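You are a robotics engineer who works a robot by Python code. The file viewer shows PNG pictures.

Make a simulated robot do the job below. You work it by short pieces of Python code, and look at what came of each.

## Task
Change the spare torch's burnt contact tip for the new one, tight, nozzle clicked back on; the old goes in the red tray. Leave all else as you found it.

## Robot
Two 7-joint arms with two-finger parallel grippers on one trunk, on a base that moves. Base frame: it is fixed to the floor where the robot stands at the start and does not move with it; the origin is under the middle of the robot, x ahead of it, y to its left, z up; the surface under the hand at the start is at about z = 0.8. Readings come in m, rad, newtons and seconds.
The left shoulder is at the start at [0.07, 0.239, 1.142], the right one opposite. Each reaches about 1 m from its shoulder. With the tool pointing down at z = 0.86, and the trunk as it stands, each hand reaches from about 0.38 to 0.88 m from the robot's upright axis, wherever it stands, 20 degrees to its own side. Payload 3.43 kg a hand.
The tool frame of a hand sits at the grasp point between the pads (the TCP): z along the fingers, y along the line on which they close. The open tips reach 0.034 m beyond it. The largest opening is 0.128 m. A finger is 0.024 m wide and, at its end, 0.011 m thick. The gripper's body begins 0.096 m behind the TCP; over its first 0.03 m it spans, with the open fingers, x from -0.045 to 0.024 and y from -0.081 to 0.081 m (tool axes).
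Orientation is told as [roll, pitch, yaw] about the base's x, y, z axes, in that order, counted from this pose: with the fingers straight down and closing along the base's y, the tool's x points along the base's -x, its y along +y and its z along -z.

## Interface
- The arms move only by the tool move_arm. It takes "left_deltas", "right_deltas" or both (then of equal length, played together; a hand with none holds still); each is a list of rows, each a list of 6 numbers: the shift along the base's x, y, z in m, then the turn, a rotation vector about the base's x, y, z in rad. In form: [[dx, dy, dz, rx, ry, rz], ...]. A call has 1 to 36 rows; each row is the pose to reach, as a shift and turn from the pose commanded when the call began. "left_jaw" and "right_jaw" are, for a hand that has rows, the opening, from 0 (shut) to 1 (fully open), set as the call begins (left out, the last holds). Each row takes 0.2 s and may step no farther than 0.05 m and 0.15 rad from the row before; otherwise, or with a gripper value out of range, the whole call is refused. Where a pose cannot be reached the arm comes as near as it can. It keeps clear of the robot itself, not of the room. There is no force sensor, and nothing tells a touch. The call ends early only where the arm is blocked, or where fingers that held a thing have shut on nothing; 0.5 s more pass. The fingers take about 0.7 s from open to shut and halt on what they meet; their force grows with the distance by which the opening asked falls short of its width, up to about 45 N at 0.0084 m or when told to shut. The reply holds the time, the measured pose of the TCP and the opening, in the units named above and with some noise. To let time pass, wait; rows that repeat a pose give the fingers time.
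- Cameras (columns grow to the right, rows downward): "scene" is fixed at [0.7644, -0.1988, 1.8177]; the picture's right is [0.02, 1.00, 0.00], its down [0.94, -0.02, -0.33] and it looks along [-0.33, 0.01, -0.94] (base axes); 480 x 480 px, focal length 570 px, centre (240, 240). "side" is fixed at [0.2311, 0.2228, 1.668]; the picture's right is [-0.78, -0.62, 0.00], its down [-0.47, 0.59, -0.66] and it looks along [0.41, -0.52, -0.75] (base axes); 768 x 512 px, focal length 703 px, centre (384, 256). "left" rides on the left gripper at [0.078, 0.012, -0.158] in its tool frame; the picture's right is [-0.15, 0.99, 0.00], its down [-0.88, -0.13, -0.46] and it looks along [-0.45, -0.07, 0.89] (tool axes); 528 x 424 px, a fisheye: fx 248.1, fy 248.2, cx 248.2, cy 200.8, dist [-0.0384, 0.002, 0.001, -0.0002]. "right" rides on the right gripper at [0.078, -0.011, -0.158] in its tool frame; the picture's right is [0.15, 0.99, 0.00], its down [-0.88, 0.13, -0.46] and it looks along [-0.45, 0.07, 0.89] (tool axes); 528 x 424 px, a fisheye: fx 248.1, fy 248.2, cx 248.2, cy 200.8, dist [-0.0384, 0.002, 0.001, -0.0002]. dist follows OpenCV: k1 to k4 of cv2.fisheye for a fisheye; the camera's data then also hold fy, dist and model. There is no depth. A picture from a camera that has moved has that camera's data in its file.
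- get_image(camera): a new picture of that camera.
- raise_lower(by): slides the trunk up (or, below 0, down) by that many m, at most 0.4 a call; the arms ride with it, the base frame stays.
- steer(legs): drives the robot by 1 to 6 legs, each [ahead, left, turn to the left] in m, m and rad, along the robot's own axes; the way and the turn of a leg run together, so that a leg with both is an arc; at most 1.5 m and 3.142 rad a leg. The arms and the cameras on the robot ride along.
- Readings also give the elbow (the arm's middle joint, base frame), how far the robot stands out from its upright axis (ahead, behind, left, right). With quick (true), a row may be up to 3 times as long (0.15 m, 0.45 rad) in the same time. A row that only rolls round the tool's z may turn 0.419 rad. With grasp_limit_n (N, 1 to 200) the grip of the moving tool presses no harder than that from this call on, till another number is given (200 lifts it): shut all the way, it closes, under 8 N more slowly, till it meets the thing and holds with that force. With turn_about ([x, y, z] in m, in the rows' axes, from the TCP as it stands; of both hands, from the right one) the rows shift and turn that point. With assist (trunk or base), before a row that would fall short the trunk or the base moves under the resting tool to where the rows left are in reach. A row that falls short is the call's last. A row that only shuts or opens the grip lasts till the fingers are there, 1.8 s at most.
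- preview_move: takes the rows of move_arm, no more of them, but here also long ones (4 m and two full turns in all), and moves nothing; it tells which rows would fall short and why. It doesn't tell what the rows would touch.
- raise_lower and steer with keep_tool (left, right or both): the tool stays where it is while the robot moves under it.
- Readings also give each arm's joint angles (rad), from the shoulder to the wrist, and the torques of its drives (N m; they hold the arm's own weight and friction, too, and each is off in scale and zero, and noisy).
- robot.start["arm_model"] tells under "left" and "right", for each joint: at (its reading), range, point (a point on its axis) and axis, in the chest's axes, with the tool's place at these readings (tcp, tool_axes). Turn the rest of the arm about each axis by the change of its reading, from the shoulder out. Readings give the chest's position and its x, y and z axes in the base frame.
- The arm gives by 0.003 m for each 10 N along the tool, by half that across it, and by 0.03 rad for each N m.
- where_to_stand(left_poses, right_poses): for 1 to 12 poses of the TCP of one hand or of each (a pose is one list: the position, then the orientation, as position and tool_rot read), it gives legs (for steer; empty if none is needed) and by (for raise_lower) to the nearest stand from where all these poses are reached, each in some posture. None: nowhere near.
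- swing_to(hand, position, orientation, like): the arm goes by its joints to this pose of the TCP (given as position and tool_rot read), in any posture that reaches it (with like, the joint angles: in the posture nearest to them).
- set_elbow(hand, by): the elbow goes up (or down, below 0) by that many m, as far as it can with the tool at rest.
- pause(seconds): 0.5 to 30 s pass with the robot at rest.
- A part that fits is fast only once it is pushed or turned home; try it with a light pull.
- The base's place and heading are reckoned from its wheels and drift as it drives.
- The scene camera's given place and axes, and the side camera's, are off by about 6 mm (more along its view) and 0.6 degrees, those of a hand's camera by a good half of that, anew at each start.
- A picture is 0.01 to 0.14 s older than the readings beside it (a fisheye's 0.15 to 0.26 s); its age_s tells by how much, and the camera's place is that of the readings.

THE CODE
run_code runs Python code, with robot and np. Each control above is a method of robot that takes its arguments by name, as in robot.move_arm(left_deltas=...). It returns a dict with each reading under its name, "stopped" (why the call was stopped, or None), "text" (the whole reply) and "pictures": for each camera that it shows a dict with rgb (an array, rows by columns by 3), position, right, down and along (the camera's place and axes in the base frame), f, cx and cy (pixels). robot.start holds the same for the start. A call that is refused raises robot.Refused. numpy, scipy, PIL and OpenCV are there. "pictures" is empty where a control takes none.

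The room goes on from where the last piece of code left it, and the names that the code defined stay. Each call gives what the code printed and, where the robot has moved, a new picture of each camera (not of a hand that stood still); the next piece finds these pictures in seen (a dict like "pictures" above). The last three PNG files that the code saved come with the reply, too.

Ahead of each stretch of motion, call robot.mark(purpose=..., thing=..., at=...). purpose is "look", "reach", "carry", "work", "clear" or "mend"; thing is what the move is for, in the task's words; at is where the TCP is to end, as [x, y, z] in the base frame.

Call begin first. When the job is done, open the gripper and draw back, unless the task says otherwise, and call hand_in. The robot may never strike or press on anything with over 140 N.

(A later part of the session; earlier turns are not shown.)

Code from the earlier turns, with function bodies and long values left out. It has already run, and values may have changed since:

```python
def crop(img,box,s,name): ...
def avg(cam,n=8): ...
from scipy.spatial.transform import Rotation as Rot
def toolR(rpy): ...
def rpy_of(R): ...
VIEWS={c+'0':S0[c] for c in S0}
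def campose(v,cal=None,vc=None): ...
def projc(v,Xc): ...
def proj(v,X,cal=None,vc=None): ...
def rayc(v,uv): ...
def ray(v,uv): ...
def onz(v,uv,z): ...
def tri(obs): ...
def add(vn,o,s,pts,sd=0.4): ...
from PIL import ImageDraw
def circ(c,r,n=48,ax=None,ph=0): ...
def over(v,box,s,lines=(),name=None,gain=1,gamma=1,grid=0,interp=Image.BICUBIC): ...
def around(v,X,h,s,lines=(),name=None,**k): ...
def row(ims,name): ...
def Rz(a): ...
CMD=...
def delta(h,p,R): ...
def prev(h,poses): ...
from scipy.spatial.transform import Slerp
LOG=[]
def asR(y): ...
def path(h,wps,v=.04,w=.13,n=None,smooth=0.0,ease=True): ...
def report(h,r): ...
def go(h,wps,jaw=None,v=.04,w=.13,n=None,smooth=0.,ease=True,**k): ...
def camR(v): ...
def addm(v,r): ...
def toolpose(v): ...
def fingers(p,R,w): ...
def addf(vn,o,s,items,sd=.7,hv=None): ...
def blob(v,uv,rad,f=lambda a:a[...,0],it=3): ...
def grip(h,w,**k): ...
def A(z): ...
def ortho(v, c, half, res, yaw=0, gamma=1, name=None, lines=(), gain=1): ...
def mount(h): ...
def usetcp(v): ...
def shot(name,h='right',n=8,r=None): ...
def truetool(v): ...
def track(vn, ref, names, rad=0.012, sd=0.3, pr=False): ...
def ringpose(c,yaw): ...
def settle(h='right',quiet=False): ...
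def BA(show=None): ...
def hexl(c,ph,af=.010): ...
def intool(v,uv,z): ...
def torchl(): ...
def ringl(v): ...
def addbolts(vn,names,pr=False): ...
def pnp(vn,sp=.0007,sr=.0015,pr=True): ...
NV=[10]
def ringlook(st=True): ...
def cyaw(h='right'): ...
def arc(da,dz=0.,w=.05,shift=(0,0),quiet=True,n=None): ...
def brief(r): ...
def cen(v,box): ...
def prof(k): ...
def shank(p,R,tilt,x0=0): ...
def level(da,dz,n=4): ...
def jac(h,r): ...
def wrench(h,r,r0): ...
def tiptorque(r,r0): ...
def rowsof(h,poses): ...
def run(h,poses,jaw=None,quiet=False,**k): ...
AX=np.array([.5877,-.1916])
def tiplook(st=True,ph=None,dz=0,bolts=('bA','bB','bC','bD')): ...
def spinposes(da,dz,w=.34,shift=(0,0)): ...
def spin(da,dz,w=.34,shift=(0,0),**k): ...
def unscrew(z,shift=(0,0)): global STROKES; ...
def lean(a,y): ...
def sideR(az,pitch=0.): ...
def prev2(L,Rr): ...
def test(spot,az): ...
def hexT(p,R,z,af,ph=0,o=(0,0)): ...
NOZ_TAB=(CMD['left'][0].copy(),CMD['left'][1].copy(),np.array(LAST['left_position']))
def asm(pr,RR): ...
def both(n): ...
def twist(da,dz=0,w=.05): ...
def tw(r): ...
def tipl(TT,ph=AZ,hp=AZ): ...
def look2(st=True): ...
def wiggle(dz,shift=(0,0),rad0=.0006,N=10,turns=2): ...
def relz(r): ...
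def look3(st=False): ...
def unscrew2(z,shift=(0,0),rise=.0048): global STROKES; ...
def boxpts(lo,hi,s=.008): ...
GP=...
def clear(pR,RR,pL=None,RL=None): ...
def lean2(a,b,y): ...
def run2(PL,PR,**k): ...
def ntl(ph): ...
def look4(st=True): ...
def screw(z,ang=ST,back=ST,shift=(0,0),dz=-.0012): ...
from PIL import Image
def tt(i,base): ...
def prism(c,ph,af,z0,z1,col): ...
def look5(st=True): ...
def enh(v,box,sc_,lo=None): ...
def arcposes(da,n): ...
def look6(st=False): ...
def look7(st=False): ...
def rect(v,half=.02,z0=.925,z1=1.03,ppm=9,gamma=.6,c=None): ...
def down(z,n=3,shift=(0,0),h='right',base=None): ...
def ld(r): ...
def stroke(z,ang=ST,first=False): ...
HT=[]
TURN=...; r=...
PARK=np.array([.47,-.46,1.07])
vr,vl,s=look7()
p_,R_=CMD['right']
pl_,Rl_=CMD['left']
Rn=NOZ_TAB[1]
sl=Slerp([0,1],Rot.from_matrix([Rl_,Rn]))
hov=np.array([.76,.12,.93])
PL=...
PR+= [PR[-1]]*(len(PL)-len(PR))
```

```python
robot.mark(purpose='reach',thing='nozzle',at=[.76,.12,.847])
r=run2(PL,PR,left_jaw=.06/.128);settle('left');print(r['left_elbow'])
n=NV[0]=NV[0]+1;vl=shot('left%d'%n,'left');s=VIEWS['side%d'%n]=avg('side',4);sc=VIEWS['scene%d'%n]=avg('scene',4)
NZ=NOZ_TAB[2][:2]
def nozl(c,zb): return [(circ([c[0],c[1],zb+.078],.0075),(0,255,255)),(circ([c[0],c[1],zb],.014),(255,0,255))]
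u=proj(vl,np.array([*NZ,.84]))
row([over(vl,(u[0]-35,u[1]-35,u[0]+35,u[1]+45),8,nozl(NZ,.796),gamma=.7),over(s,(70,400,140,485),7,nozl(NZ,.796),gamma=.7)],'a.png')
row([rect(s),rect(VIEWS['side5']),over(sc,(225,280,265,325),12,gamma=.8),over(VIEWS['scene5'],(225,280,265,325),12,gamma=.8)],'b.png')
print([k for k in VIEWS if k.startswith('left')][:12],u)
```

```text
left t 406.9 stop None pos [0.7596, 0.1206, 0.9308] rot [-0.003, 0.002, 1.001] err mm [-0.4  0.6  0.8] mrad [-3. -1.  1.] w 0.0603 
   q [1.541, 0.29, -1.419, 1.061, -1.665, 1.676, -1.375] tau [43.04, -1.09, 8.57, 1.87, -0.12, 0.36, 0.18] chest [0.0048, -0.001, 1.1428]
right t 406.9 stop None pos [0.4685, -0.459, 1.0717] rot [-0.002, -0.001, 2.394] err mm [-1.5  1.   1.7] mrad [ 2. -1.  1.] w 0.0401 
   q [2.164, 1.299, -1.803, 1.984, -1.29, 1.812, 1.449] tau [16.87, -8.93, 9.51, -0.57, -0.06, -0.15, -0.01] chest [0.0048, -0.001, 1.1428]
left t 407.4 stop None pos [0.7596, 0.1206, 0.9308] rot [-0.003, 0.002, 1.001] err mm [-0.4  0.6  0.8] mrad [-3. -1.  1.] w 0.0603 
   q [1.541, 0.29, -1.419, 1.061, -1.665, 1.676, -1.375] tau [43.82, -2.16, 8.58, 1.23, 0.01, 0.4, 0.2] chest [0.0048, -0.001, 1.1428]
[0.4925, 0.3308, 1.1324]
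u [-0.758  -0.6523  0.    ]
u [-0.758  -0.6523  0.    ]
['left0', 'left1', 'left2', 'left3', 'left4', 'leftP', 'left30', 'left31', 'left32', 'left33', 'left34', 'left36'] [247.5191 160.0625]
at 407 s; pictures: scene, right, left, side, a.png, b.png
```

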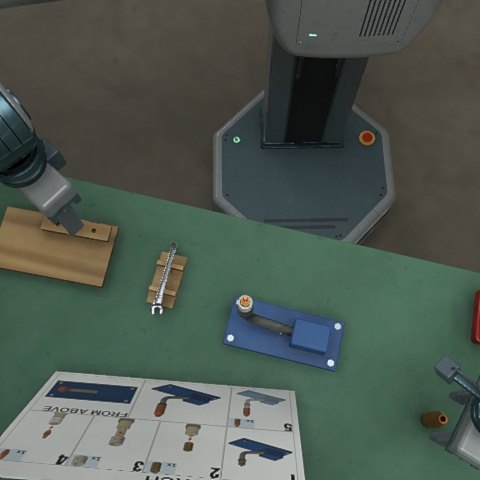

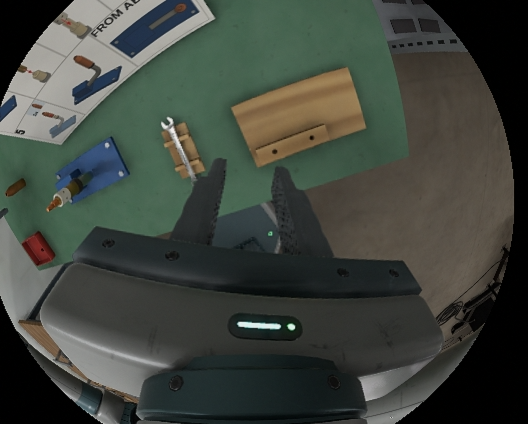

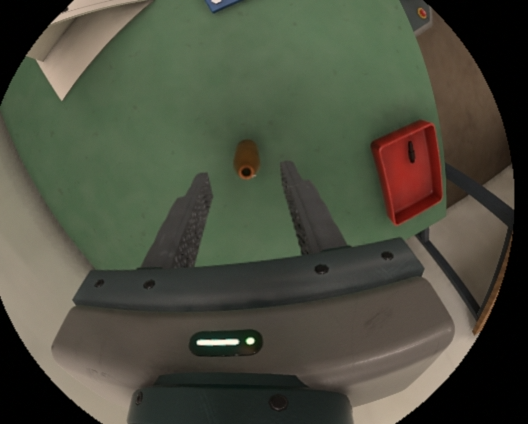

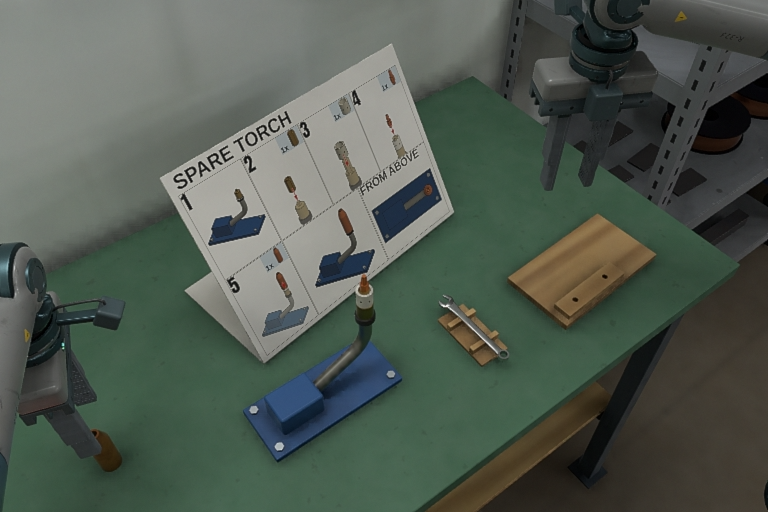

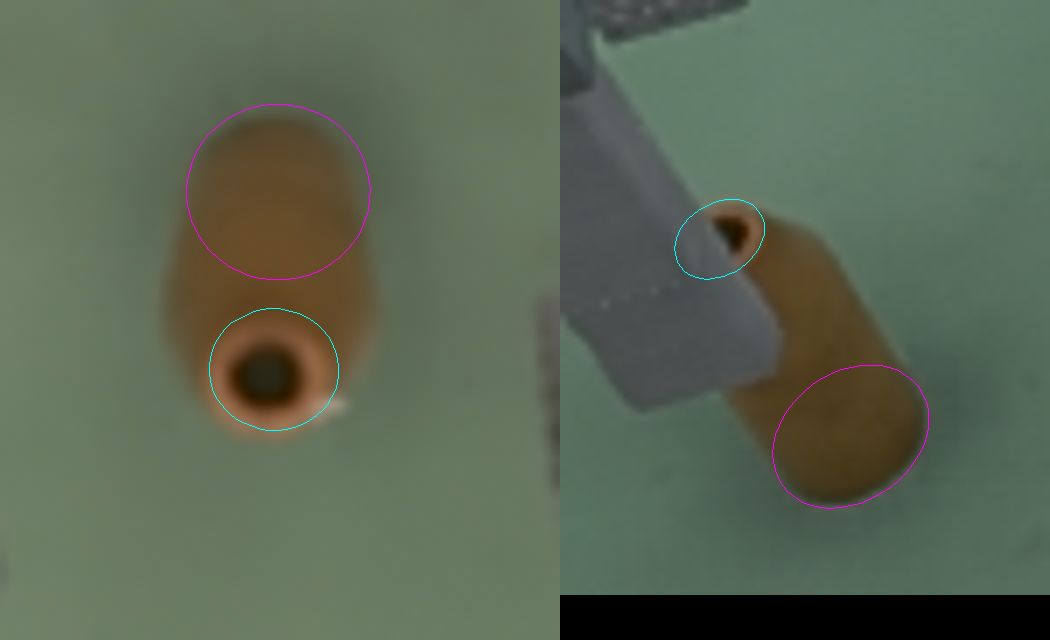

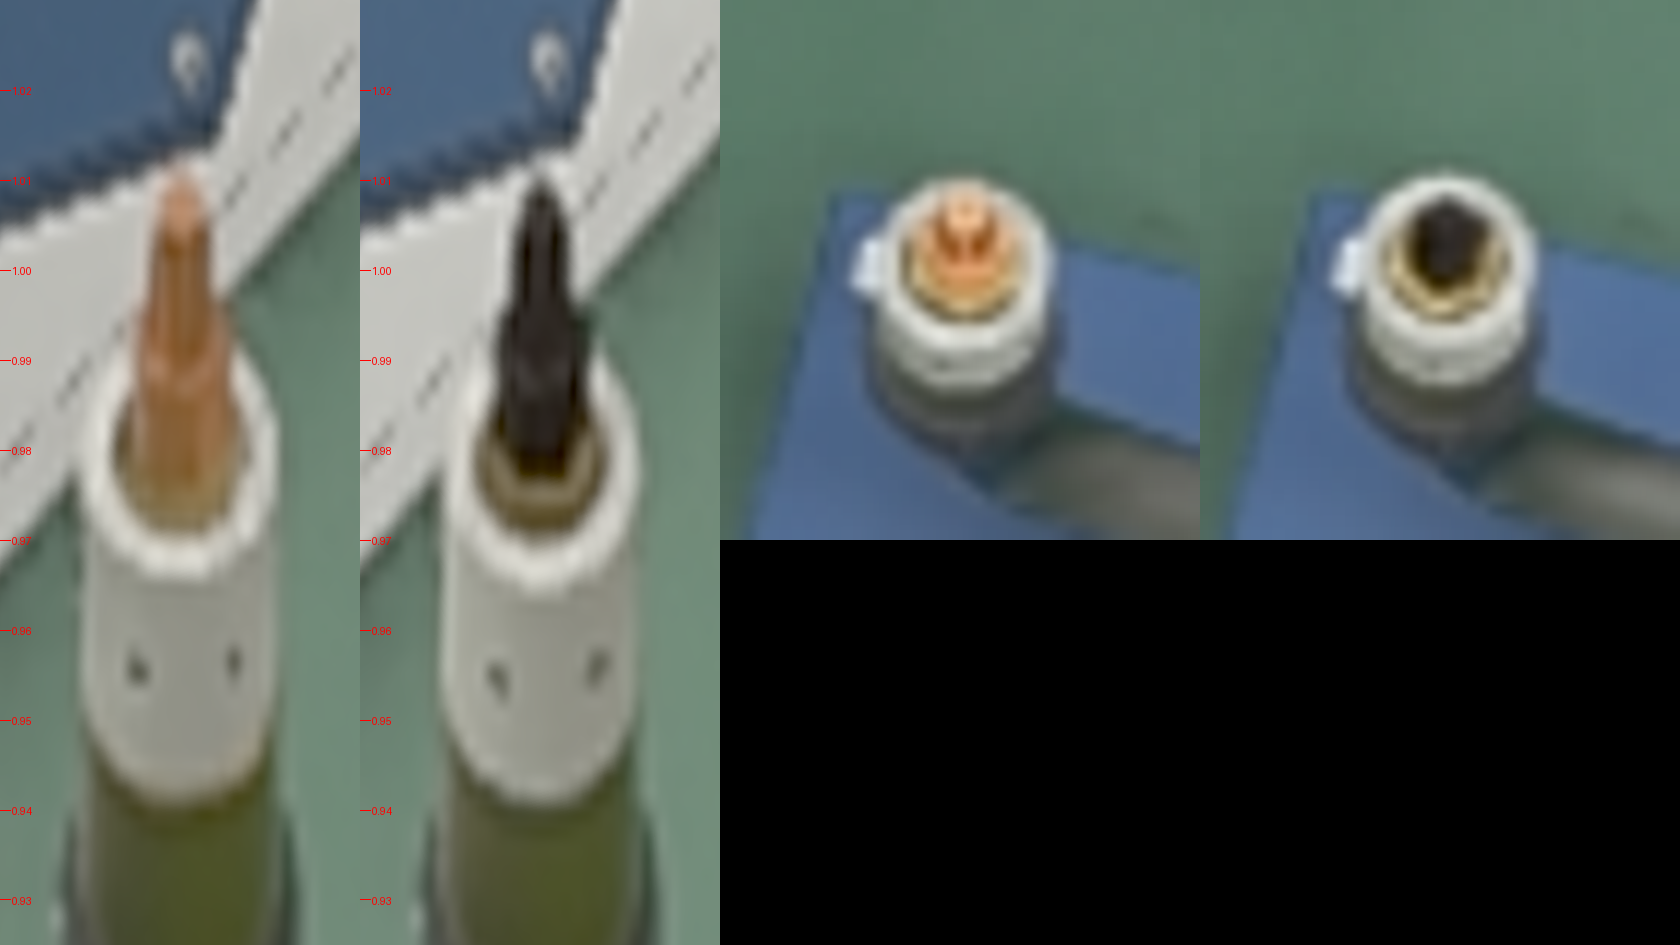

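```python
ks=['side5','side21','side28','side29','side34','side62','side77','side78','side88']
import io,contextlib
with contextlib.redirect_stdout(io.StringIO()):
    ims=[rect(VIEWS[k],half=.014,z0=.935,z1=.995,ppm=6) for k in ks]
for im in ims:
    d=ImageDraw.Draw(im)
    for z in (.9545,.9405): d.line([0,(.995-z)*6000,im.width,(.995-z)*6000],fill=(0,255,255))
row(ims,'a.png')
for k in ks:
    g=VIEWS[k]['rgbf'].mean(2);o=[]
    for cx,cy in((360.9,302.5),(369.7,301.8)):
        x0,y0_=int(cx)-2,int(cy)-2;a=g[y0_:y0_+5,x0:x0+5];w=np.clip(np.median(a)*.93-a,0,None)
        Y,X=np.mgrid[:5,:5];o+=[x0+(w*X).sum()/max(w.sum(),1e-6),y0_+(w*Y).sum()/max(w.sum(),1e-6)]
    print(k,np.round(o,2))
```

```text
side5 [360.62 302.27 369.3  301.39]
side21 [360.59 302.29 369.27 301.37]
side28 [360.58 302.25 369.3  301.31]
side29 [360.56 302.28 369.34 301.36]
side34 [358.11 300.31 367.   299.  ]
side62 [360.57 302.3  369.28 301.39]
side77 [360.57 302.29 369.33 301.37]
side78 [360.54 301.72 369.04 300.77]
side88 [360.46 301.77 368.96 301.18]
at 407 s; pictures: a.png
```

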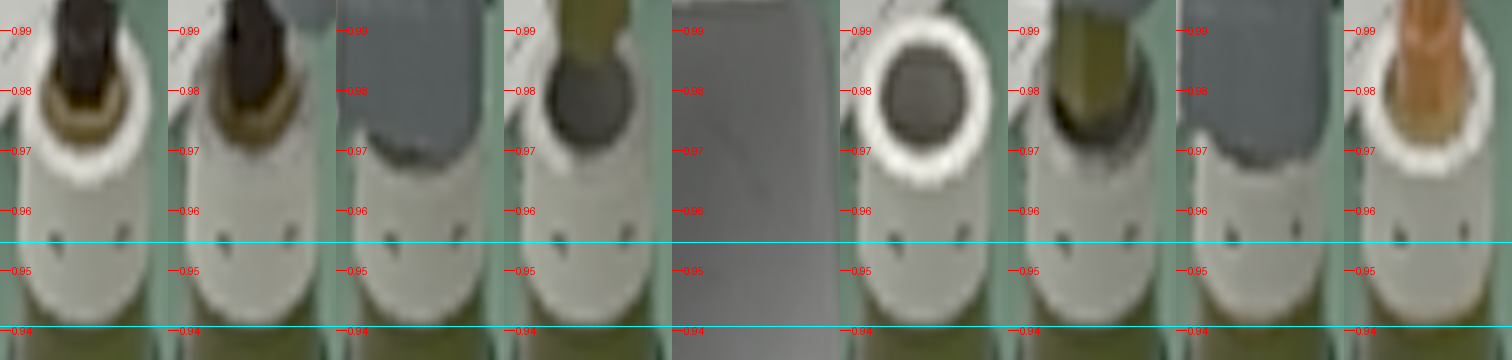

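```python
for k in ('right27','right28','right29','right77','right78'): print(k,VIEWS[k]['r']['right_position'],VIEWS[k]['r']['right_tool_rot'],VIEWS[k]['r']['time_s'])
def axl(v):
    p,R=truetool(v);return [(np.array([p+R@[0,0,.013],p+R@[0,0,.11]]),(0,255,255))]
row([over(VIEWS[k],(232,138,268,194),10,axl(VIEWS[k]),gamma=.6) for k in('right28','right29','right77','right78')],'a.png')
with contextlib.redirect_stdout(io.StringIO()):
    ims=[rect(VIEWS[k],half=.018,z0=.925,z1=1.04,ppm=7) for k in('side28','side29','side77','side78')]
for im in ims: ImageDraw.Draw(im).line([im.width/2,0,im.width/2,im.height],fill=(0,255,255))
row(ims,'b.png')
def top(v,z,half=.014,ppm=16,gamma=1):
    import cv2
    xs=np.arange(-half,half,1e-3/ppm);G=np.array([*AX,z])+xs[None,:,None]*np.array([0,1,0])+xs[:,None,None]*np.array([1,0,0])
    uv=proj(v,G.reshape(-1,3)).reshape(len(xs),len(xs),2).astype(np.float32)-.5
    a=cv2.remap(v['rgbf'].astype(np.float32),uv[...,0],uv[...,1],cv2.INTER_CUBIC)
    return Image.fromarray((255*(np.clip(a,0,255)/255)**gamma).astype(np.uint8))
row([top(VIEWS[k],.9795,ppm=12,gamma=g) for k,g in(('right60',1.5),('side62',1.5),('side5',1.2),('side88',1.2))],'c.png')
```

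```text
right27 [0.5881, -0.1911, 1.0249] [0.001, -0.001, 0.5] 100.4
right28 [0.5864, -0.1909, 1.0287] [0.002, 0.0, 0.5] 109.7
right29 [0.5871, -0.191, 1.0579] [0.002, 0.0, 0.498] 111.5
right77 [0.588, -0.1924, 1.0479] [0.002, 0.002, 0.498] 353.7
right78 [0.5876, -0.1919, 1.0267] [0.002, 0.002, 0.498] 356.0
at 407 s; pictures: a.png, b.png, c.png
```

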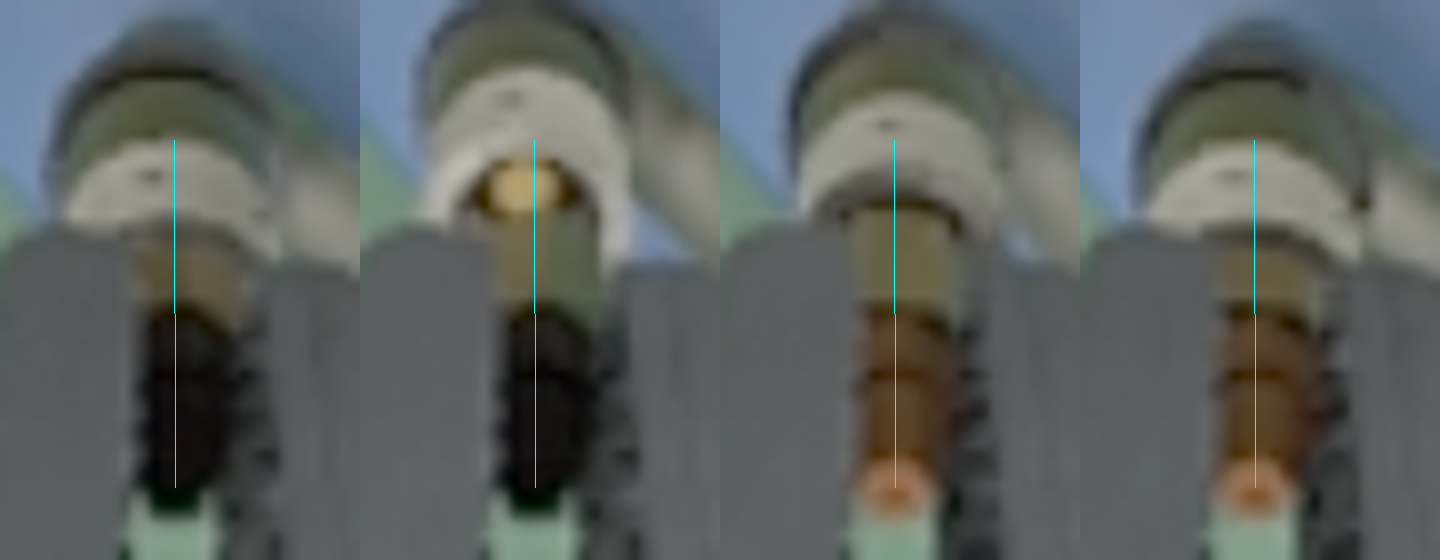

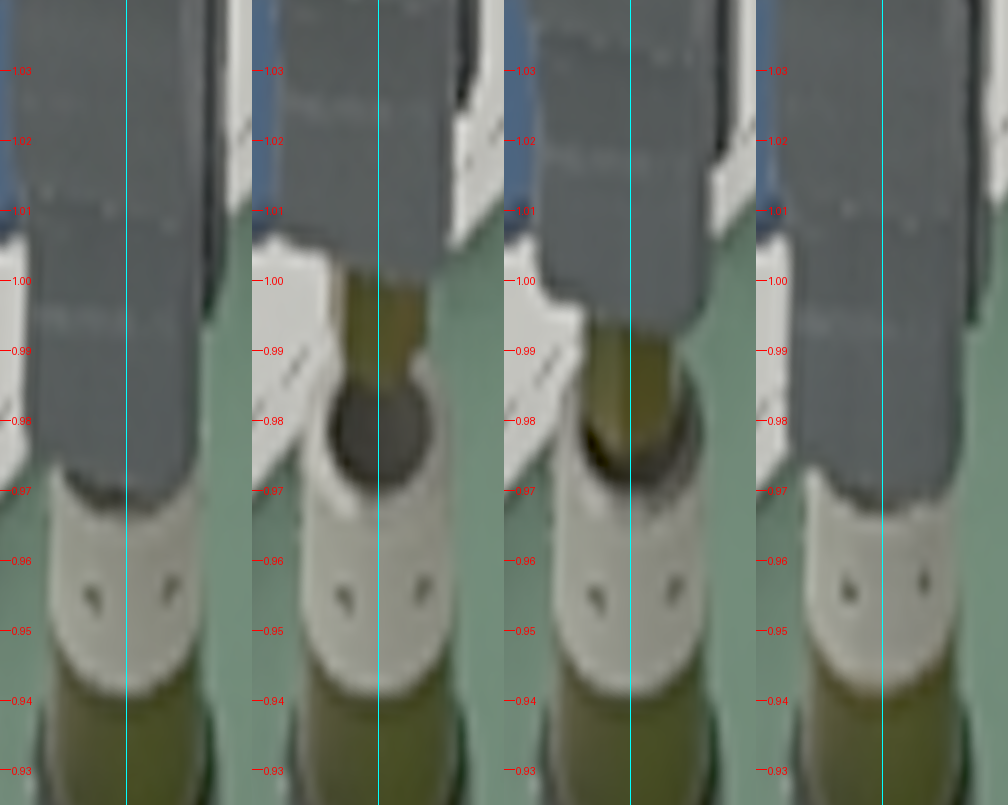

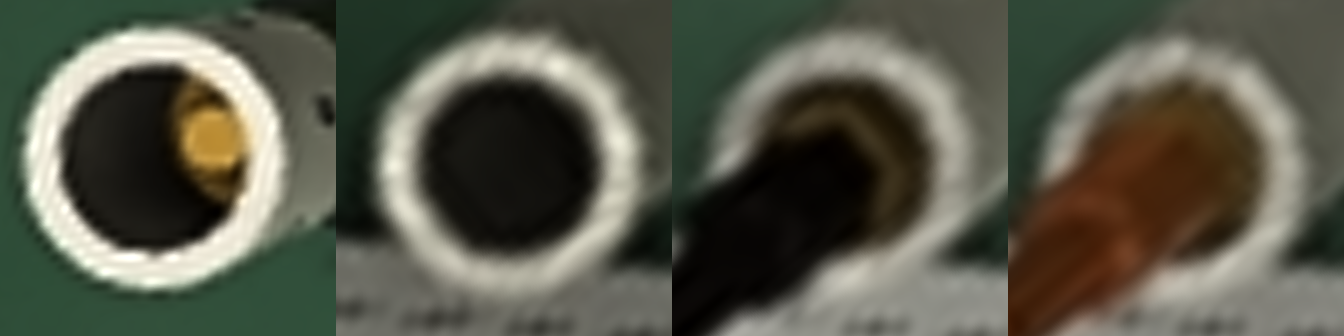

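```python
robot.mark(purpose='reach',thing='nozzle',at=[.76,.1203,.8485])
r=go('left',[((.76,.1203,.8485),Rn)],v=.025,jaw=.05)
e=np.array(r['left_position'])-[*NZ,.849];print(e)
assert np.abs(e).max()<.004
r=grip('left',0.0,grasp_limit_n=200);NOZ_G=r
n=NV[0]=NV[0]+1;vl=shot('left%d'%n,'left');s=VIEWS['side%d'%n]=avg('side',3);N_NG=n
row([over(vl,(205,140,285,230),6,gamma=.7),over(VIEWS['left3'],(205,140,285,230),6,gamma=.7),over(VIEWS['left4'],(205,140,285,230),6,gamma=.7)],'a.png')
for i in range(4): print(LOG[i][1],LOG[i][3]['left_position'],LOG[i][3]['left_joint torques'])
```

```text
left t 408.9 stop None pos [0.758, 0.1197, 0.8497] rot [-0.001, 0.002, 1.001] err mm [-2.  -0.6  1.2] mrad [-2.  0.  1.] w 0.05 
   q [1.44, 0.288, -1.456, 1.049, -1.717, 1.571, -1.386] tau [42.09, -1.83, 8.32, 1.57, 0.09, 0.26, 0.32] chest [0.0049, -0.0009, 1.1428]
[-0.0009 -0.0017  0.0007]
left t 409.4 stop None pos [0.758, 0.1196, 0.8496] rot [-0.001, 0.002, 1.001] err mm [-2.  -0.7  1.1] mrad [-2.  0.  1.] w 0.0276 
   q [1.44, 0.286, -1.456, 1.045, -1.717, 1.571, -1.388] tau [43.15, -2.29, 7.8, 1.13, -0.12, 0.35, 0.1] chest [0.0047, -0.0011, 1.1428]
[ 0.585 -0.192  1.065] [0.5833, -0.1925, 1.0647] [37.31, 4.37, 9.02, -2.48, 0.13, 0.43, 0.16]
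[ 0.5882 -0.191   0.983 ] [0.5876, -0.1905, 0.9854] [36.65, 2.29, 8.86, -2.75, -0.1, 0.37, 0.19]
[ 0.5882 -0.191   0.983 ] [0.5879, -0.1907, 0.9852] [36.14, 1.63, 8.67, -0.29, 0.51, 1.07, 0.1]
[ 0.5882 -0.191   1.005 ] [0.5873, -0.191, 1.0087] [38.44, 1.87, 9.11, -1.62, -0.17, 0.51, 0.18]
at 409 s; pictures: scene, left, side, a.png
```

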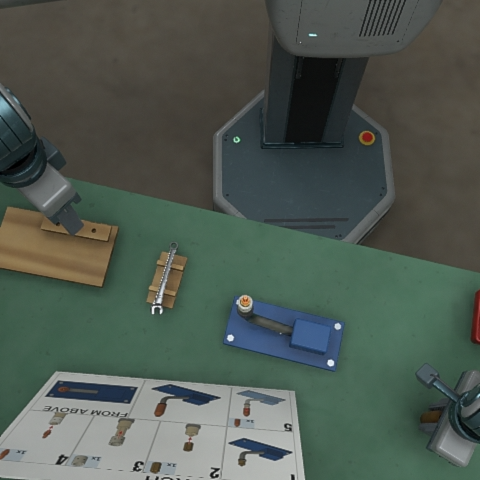

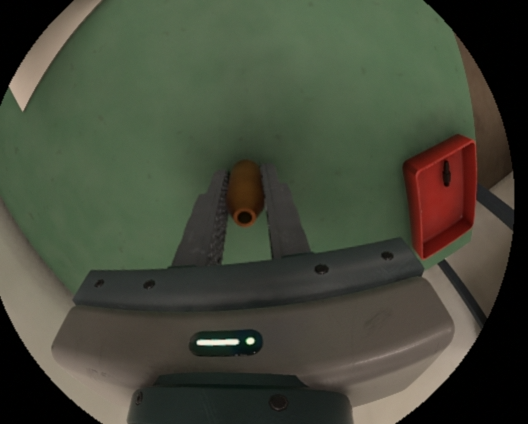

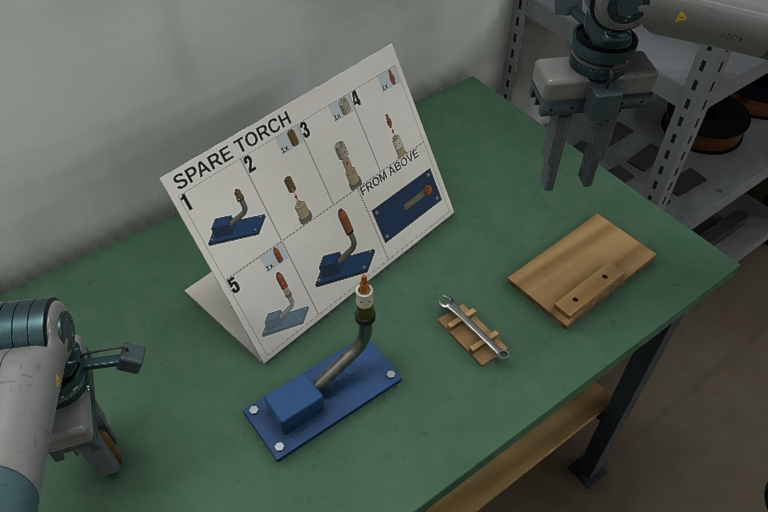

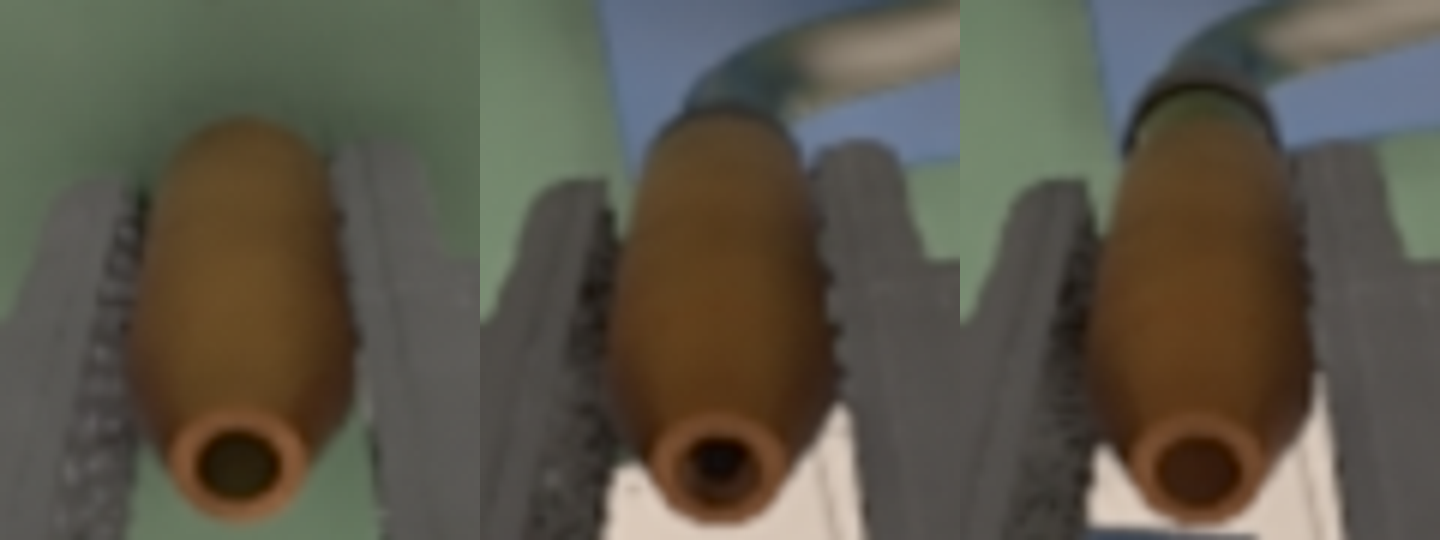

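```python
NX=np.array([.5888,-.1912])
robot.mark(purpose='carry',thing='nozzle',at=[.5888,-.1912,.983])
PL=path('left',[((.755,.115,.93),.97),((.66,.0,1.07),.40),((*(NX+[.004,.025]),1.105),-.20),((*NX,1.085),-.26)],v=.04,w=.12,smooth=.7)+[(np.array([*NX,z]),asR(-.26)) for z in(1.072,1.058,1.046,1.039)]
t=robot.preview_move(left_deltas=rowsof('left',PL))['text'];print(t,len(PL));print(np.round([p for p,_ in PL],3))
assert t.startswith('every')
r=run('left',PL);BL=[r,settle('left')]
def look8(st=False):
    if st: settle('left',quiet=True)
    n=NV[0]=NV[0]+1;vl=shot('left%d'%n,'left');vr=shot('right%d'%n,n=12);s=VIEWS['side%d'%n]=avg('side',6);print(n,LAST['left_position'],LAST['left_tool_rot'])
    with contextlib.redirect_stdout(io.StringIO()):
        row([over(vl,(215,135,275,232),8,gamma=.65),rect(s,half=.024,z0=.905,z1=1.02,ppm=7),rect(vr,half=.03,z0=.905,z1=1.02,ppm=7)],'a.png')
    return vl,vr,s
vl,vr,s=look8()
```

```text
every row is in reach 19
[[ 0.759  0.119  0.866]
 [ 0.756  0.116  0.896]
 [ 0.749  0.108  0.93 ]
 [ 0.735  0.09   0.959]
 [ 0.717  0.069  0.986]
 [ 0.699  0.048  1.012]
 [ 0.682  0.026  1.038]
 [ 0.665  0.002  1.061]
 [ 0.65  -0.026  1.074]
 [ 0.637 -0.057  1.082]
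 [ 0.624 -0.089  1.089]
 [ 0.611 -0.121  1.095]
 [ 0.599 -0.153  1.098]
 [ 0.592 -0.178  1.092]
 [ 0.589 -0.191  1.085]
 [ 0.589 -0.191  1.072]
 [ 0.589 -0.191  1.058]
 [ 0.589 -0.191  1.046]
 [ 0.589 -0.191  1.039]]
left t 413.7 stop None pos [0.5874, -0.1905, 1.0392] rot [-0.001, -0.005, -0.262] err mm [-1.4  0.7  0.2] mrad [-2. -5. -2.] w 0.0276 
   q [1.796, -0.182, -1.511, 1.143, -1.382, 1.672, -2.061] tau [36.65, 4.58, 7.86, -1.21, -0.04, 0.38, 0.21] chest [0.0056, -0.0042, 1.1413]
left t 414.2 stop None pos [0.5874, -0.1905, 1.039] rot [-0.001, -0.005, -0.262] err mm [-1.4  0.7  0. ] mrad [-2. -5. -2.] w 0.0276 
   q [1.794, -0.182, -1.511, 1.143, -1.382, 1.672, -2.061] tau [37.25, 2.64, 8.88, -1.85, 0.0, 0.43, 0.17] chest [0.0055, -0.0042, 1.1413]
90 [0.5874, -0.1905, 1.039] [-0.001, -0.005, -0.262]
at 414 s; pictures: scene, left, side, a.png
```

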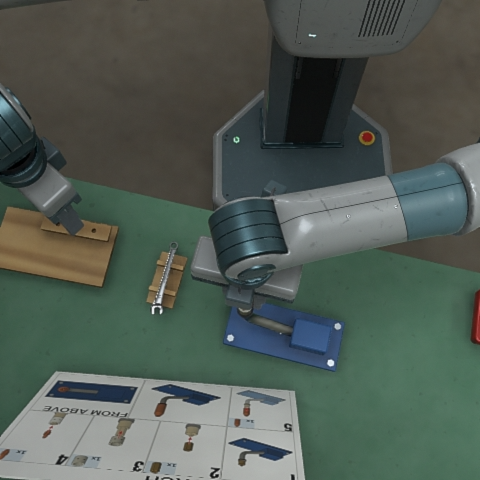

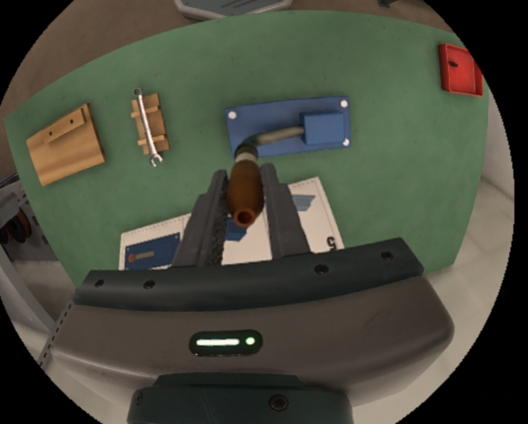

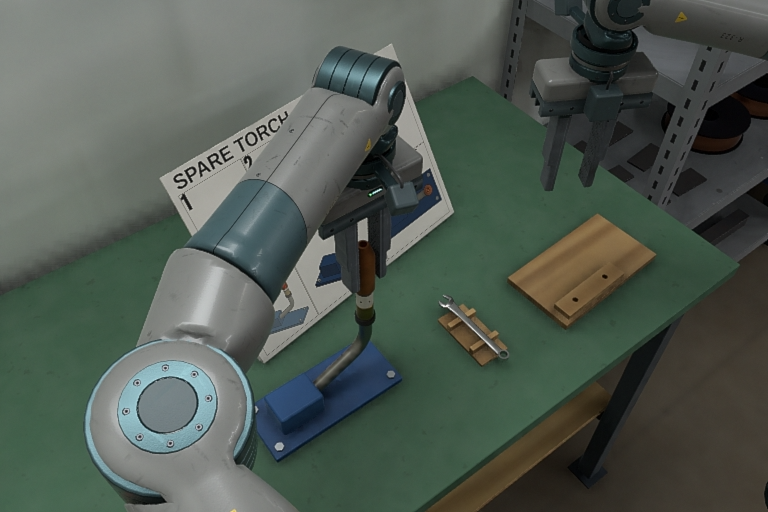

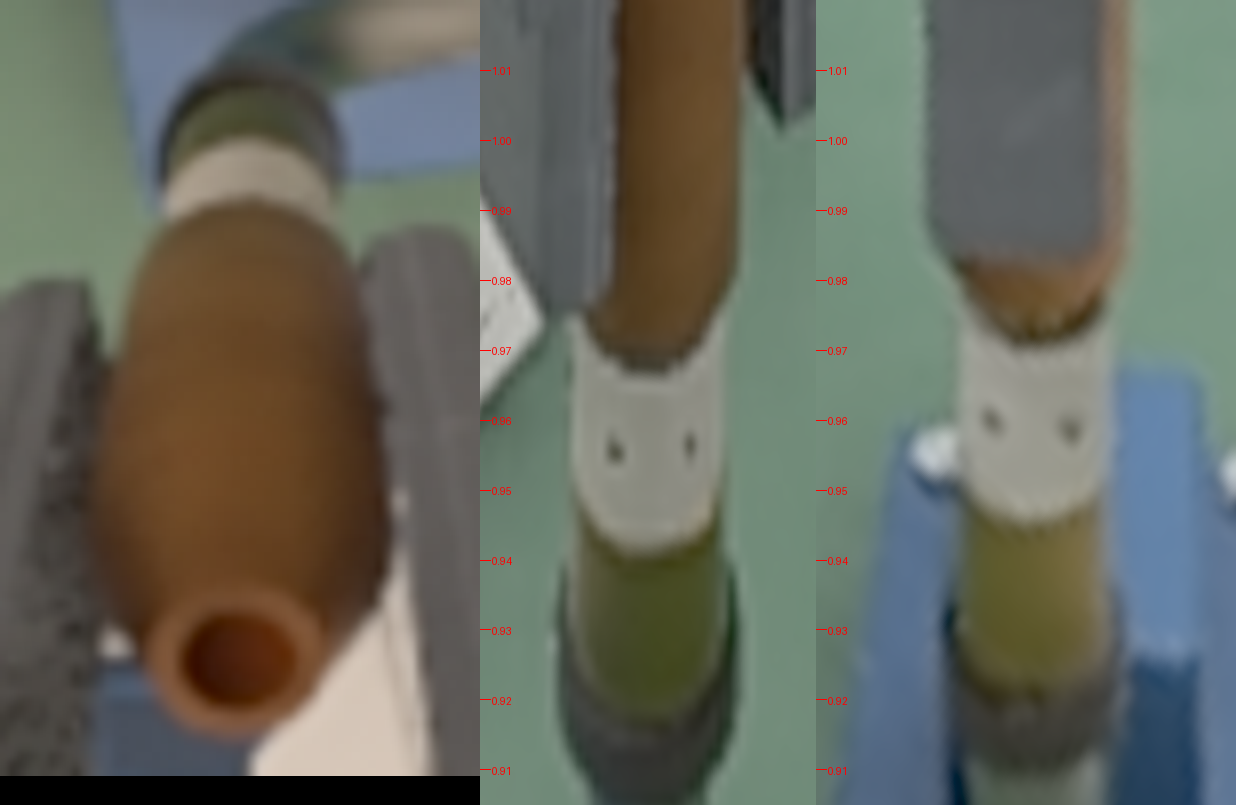

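```python
robot.mark(purpose='work',thing='nozzle onto the torch',at=[.5888,-.1912,.980])
w=down(1.026,3,h='left',base=BL)
if abs(w[2])<6: w=down(1.004,3,h='left',base=BL)
if abs(w[2])<6: w=down(.987,3,h='left',base=BL)
vl,vr,s=look8()
```

```text
cmd z 1.026 pos [0.5852, -0.1901, 1.026] w 0.0276 F [ 2.6 -3.5 -0.5] M [ 0.87  0.5  -0.1 ]
cmd z 1.004 pos [0.5874, -0.1917, 1.0049] w 0.0276 F [ 0.9 -4.7  2.5] M [1.08 0.05 0.03]
cmd z 0.987 pos [0.5856, -0.1919, 0.9925] w 0.0276 F [ -4.4  -1.8 -10.7] M [ 0.42 -0.86  0.09]
91 [0.5856, -0.1919, 0.9925] [0.001, -0.005, -0.262]
at 417 s; pictures: scene, left, side, a.png
```

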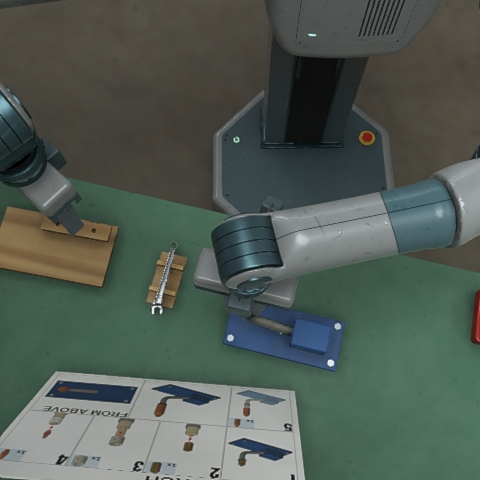

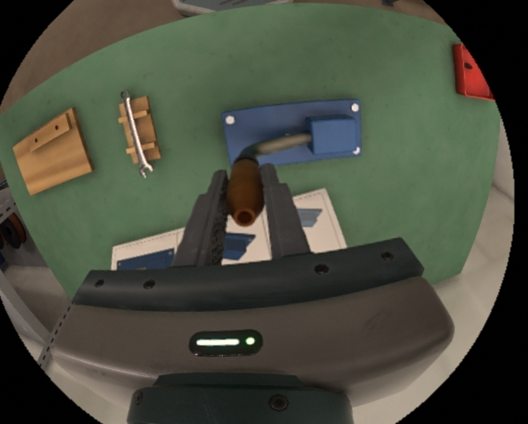

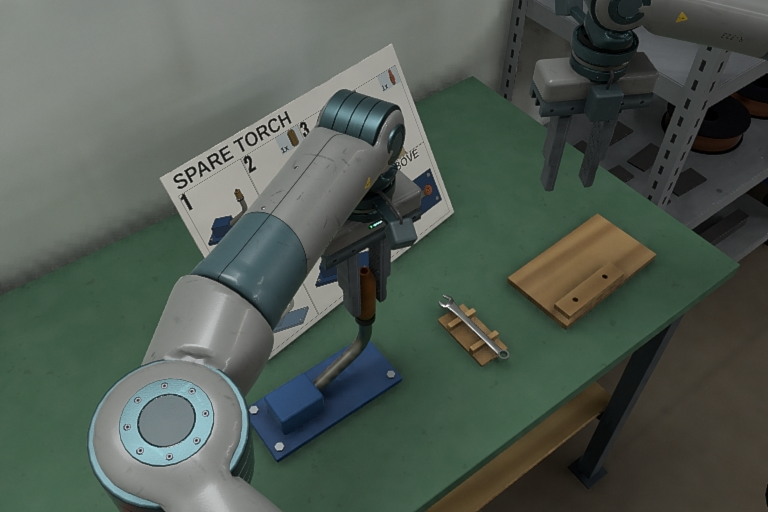

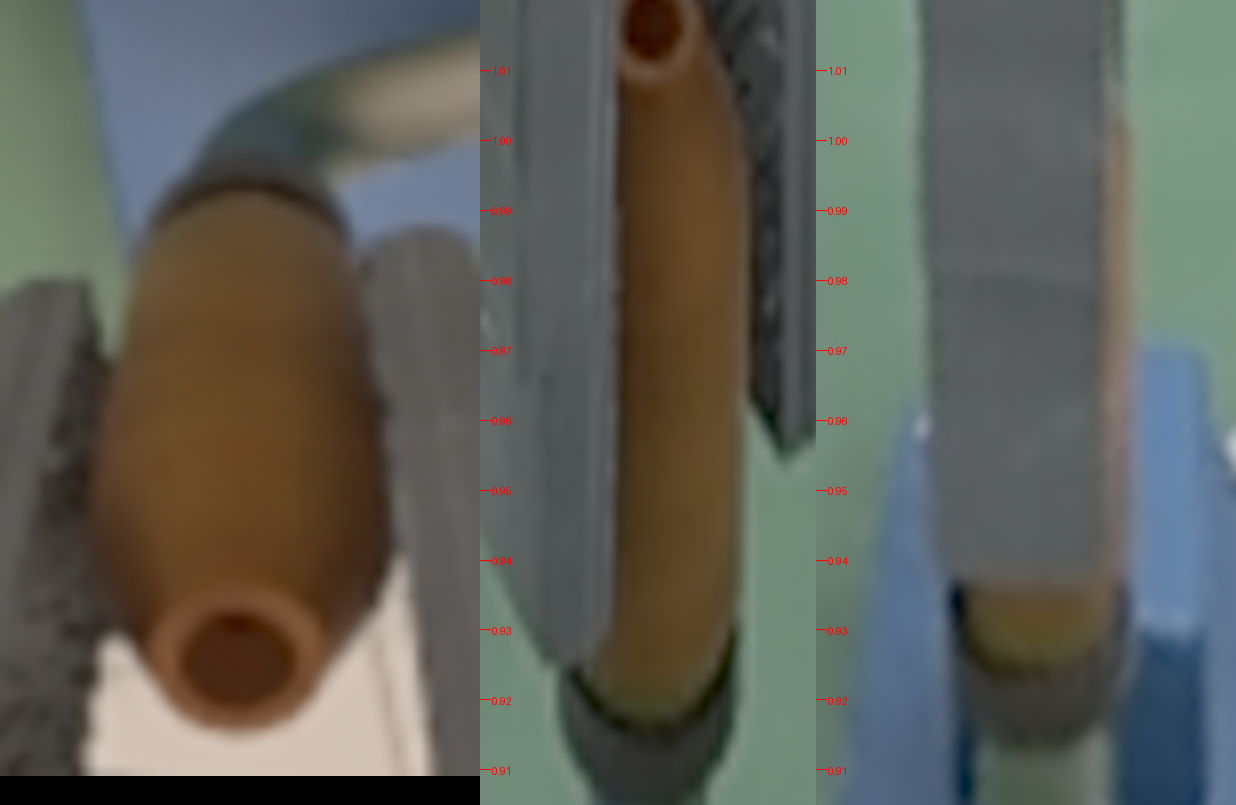

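```python
for z in (.982,.978,.974):
    w=down(z,2,h='left',base=BL)
    if LAST['left_position'][2]<.9875 and w[2]<-12: break
vl,vr,s=look8()
```

```text
cmd z 0.982 pos [0.5869, -0.1919, 0.9877] w 0.0276 F [ -3.7  -2.1 -12. ] M [ 0.28 -0.84  0.14]
cmd z 0.978 pos [0.5873, -0.1913, 0.9853] w 0.0276 F [ -2.1  -5.  -15.2] M [ 1.   -0.38  0.02]
92 [0.5873, -0.1913, 0.9853] [0.001, -0.003, -0.262]
at 419 s; pictures: scene, left, side, a.png
```

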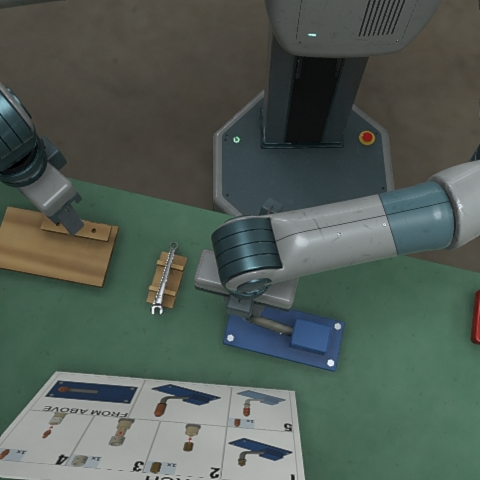

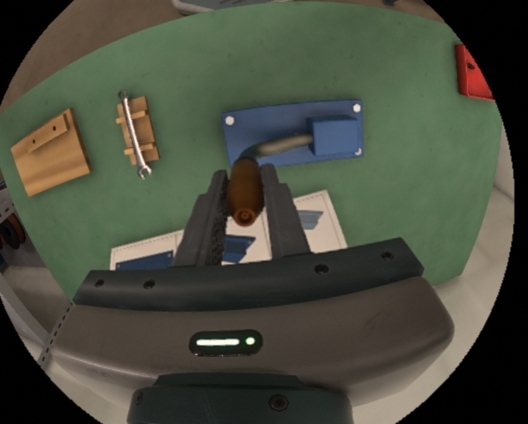

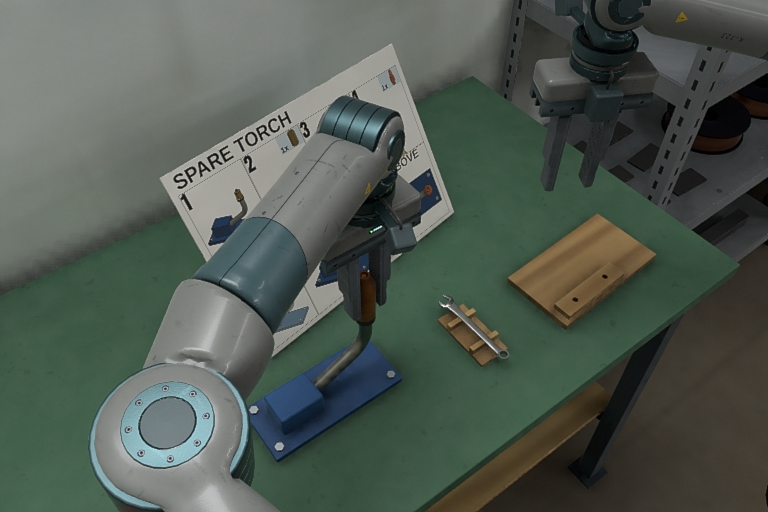

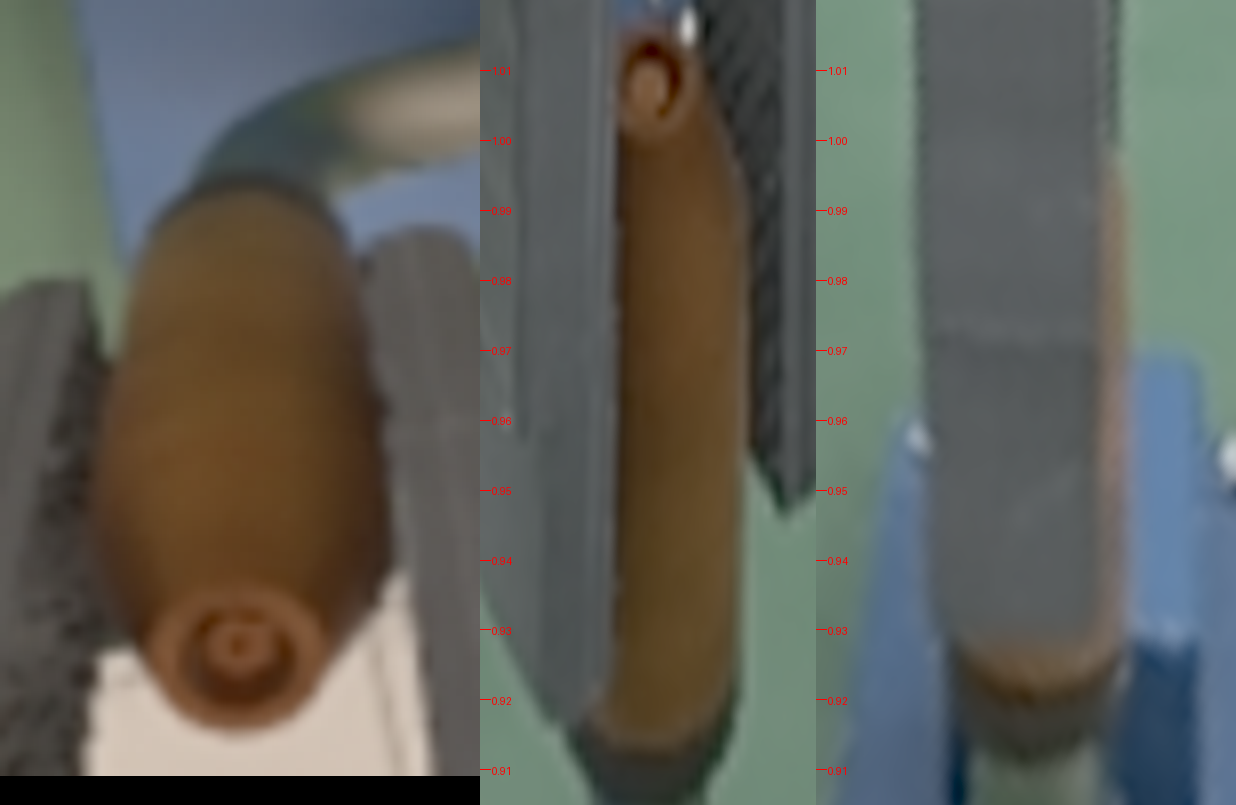

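```python
w=down(.971,2,h='left',base=BL)
vl,vr,s=look8();N1=NV[0]
w=down(.9875,3,h='left',base=BL)
vl,vr,s=look8();N2=NV[0]
with contextlib.redirect_stdout(io.StringIO()):
    ims=[rect(VIEWS[k],half=.018,z0=.9,z1=1.025,ppm=7) for k in('side0','side92','side%d'%N1,'side%d'%N2)]
row(ims,'b.png')
row([over(VIEWS[k],(222,145,268,232),7,gamma=.65) for k in('left3','left92','left%d'%N1,'left%d'%N2)],'c.png')
```

```text
cmd z 0.971 pos [0.5873, -0.1913, 0.9853] w 0.0279 F [ -1.2  -3.6 -32. ] M [ 0.58 -0.35  0.02]
93 [0.5873, -0.1913, 0.9853] [0.001, -0.007, -0.262]
cmd z 0.9875 pos [0.5875, -0.1913, 0.9851] w 0.0275 F [ 4.9 -4.9 11.4] M [ 1.61  0.84 -0.22]
94 [0.5875, -0.1913, 0.9851] [-0.001, -0.001, -0.26]
at 421 s; pictures: scene, side, a.png, b.png, c.png
```

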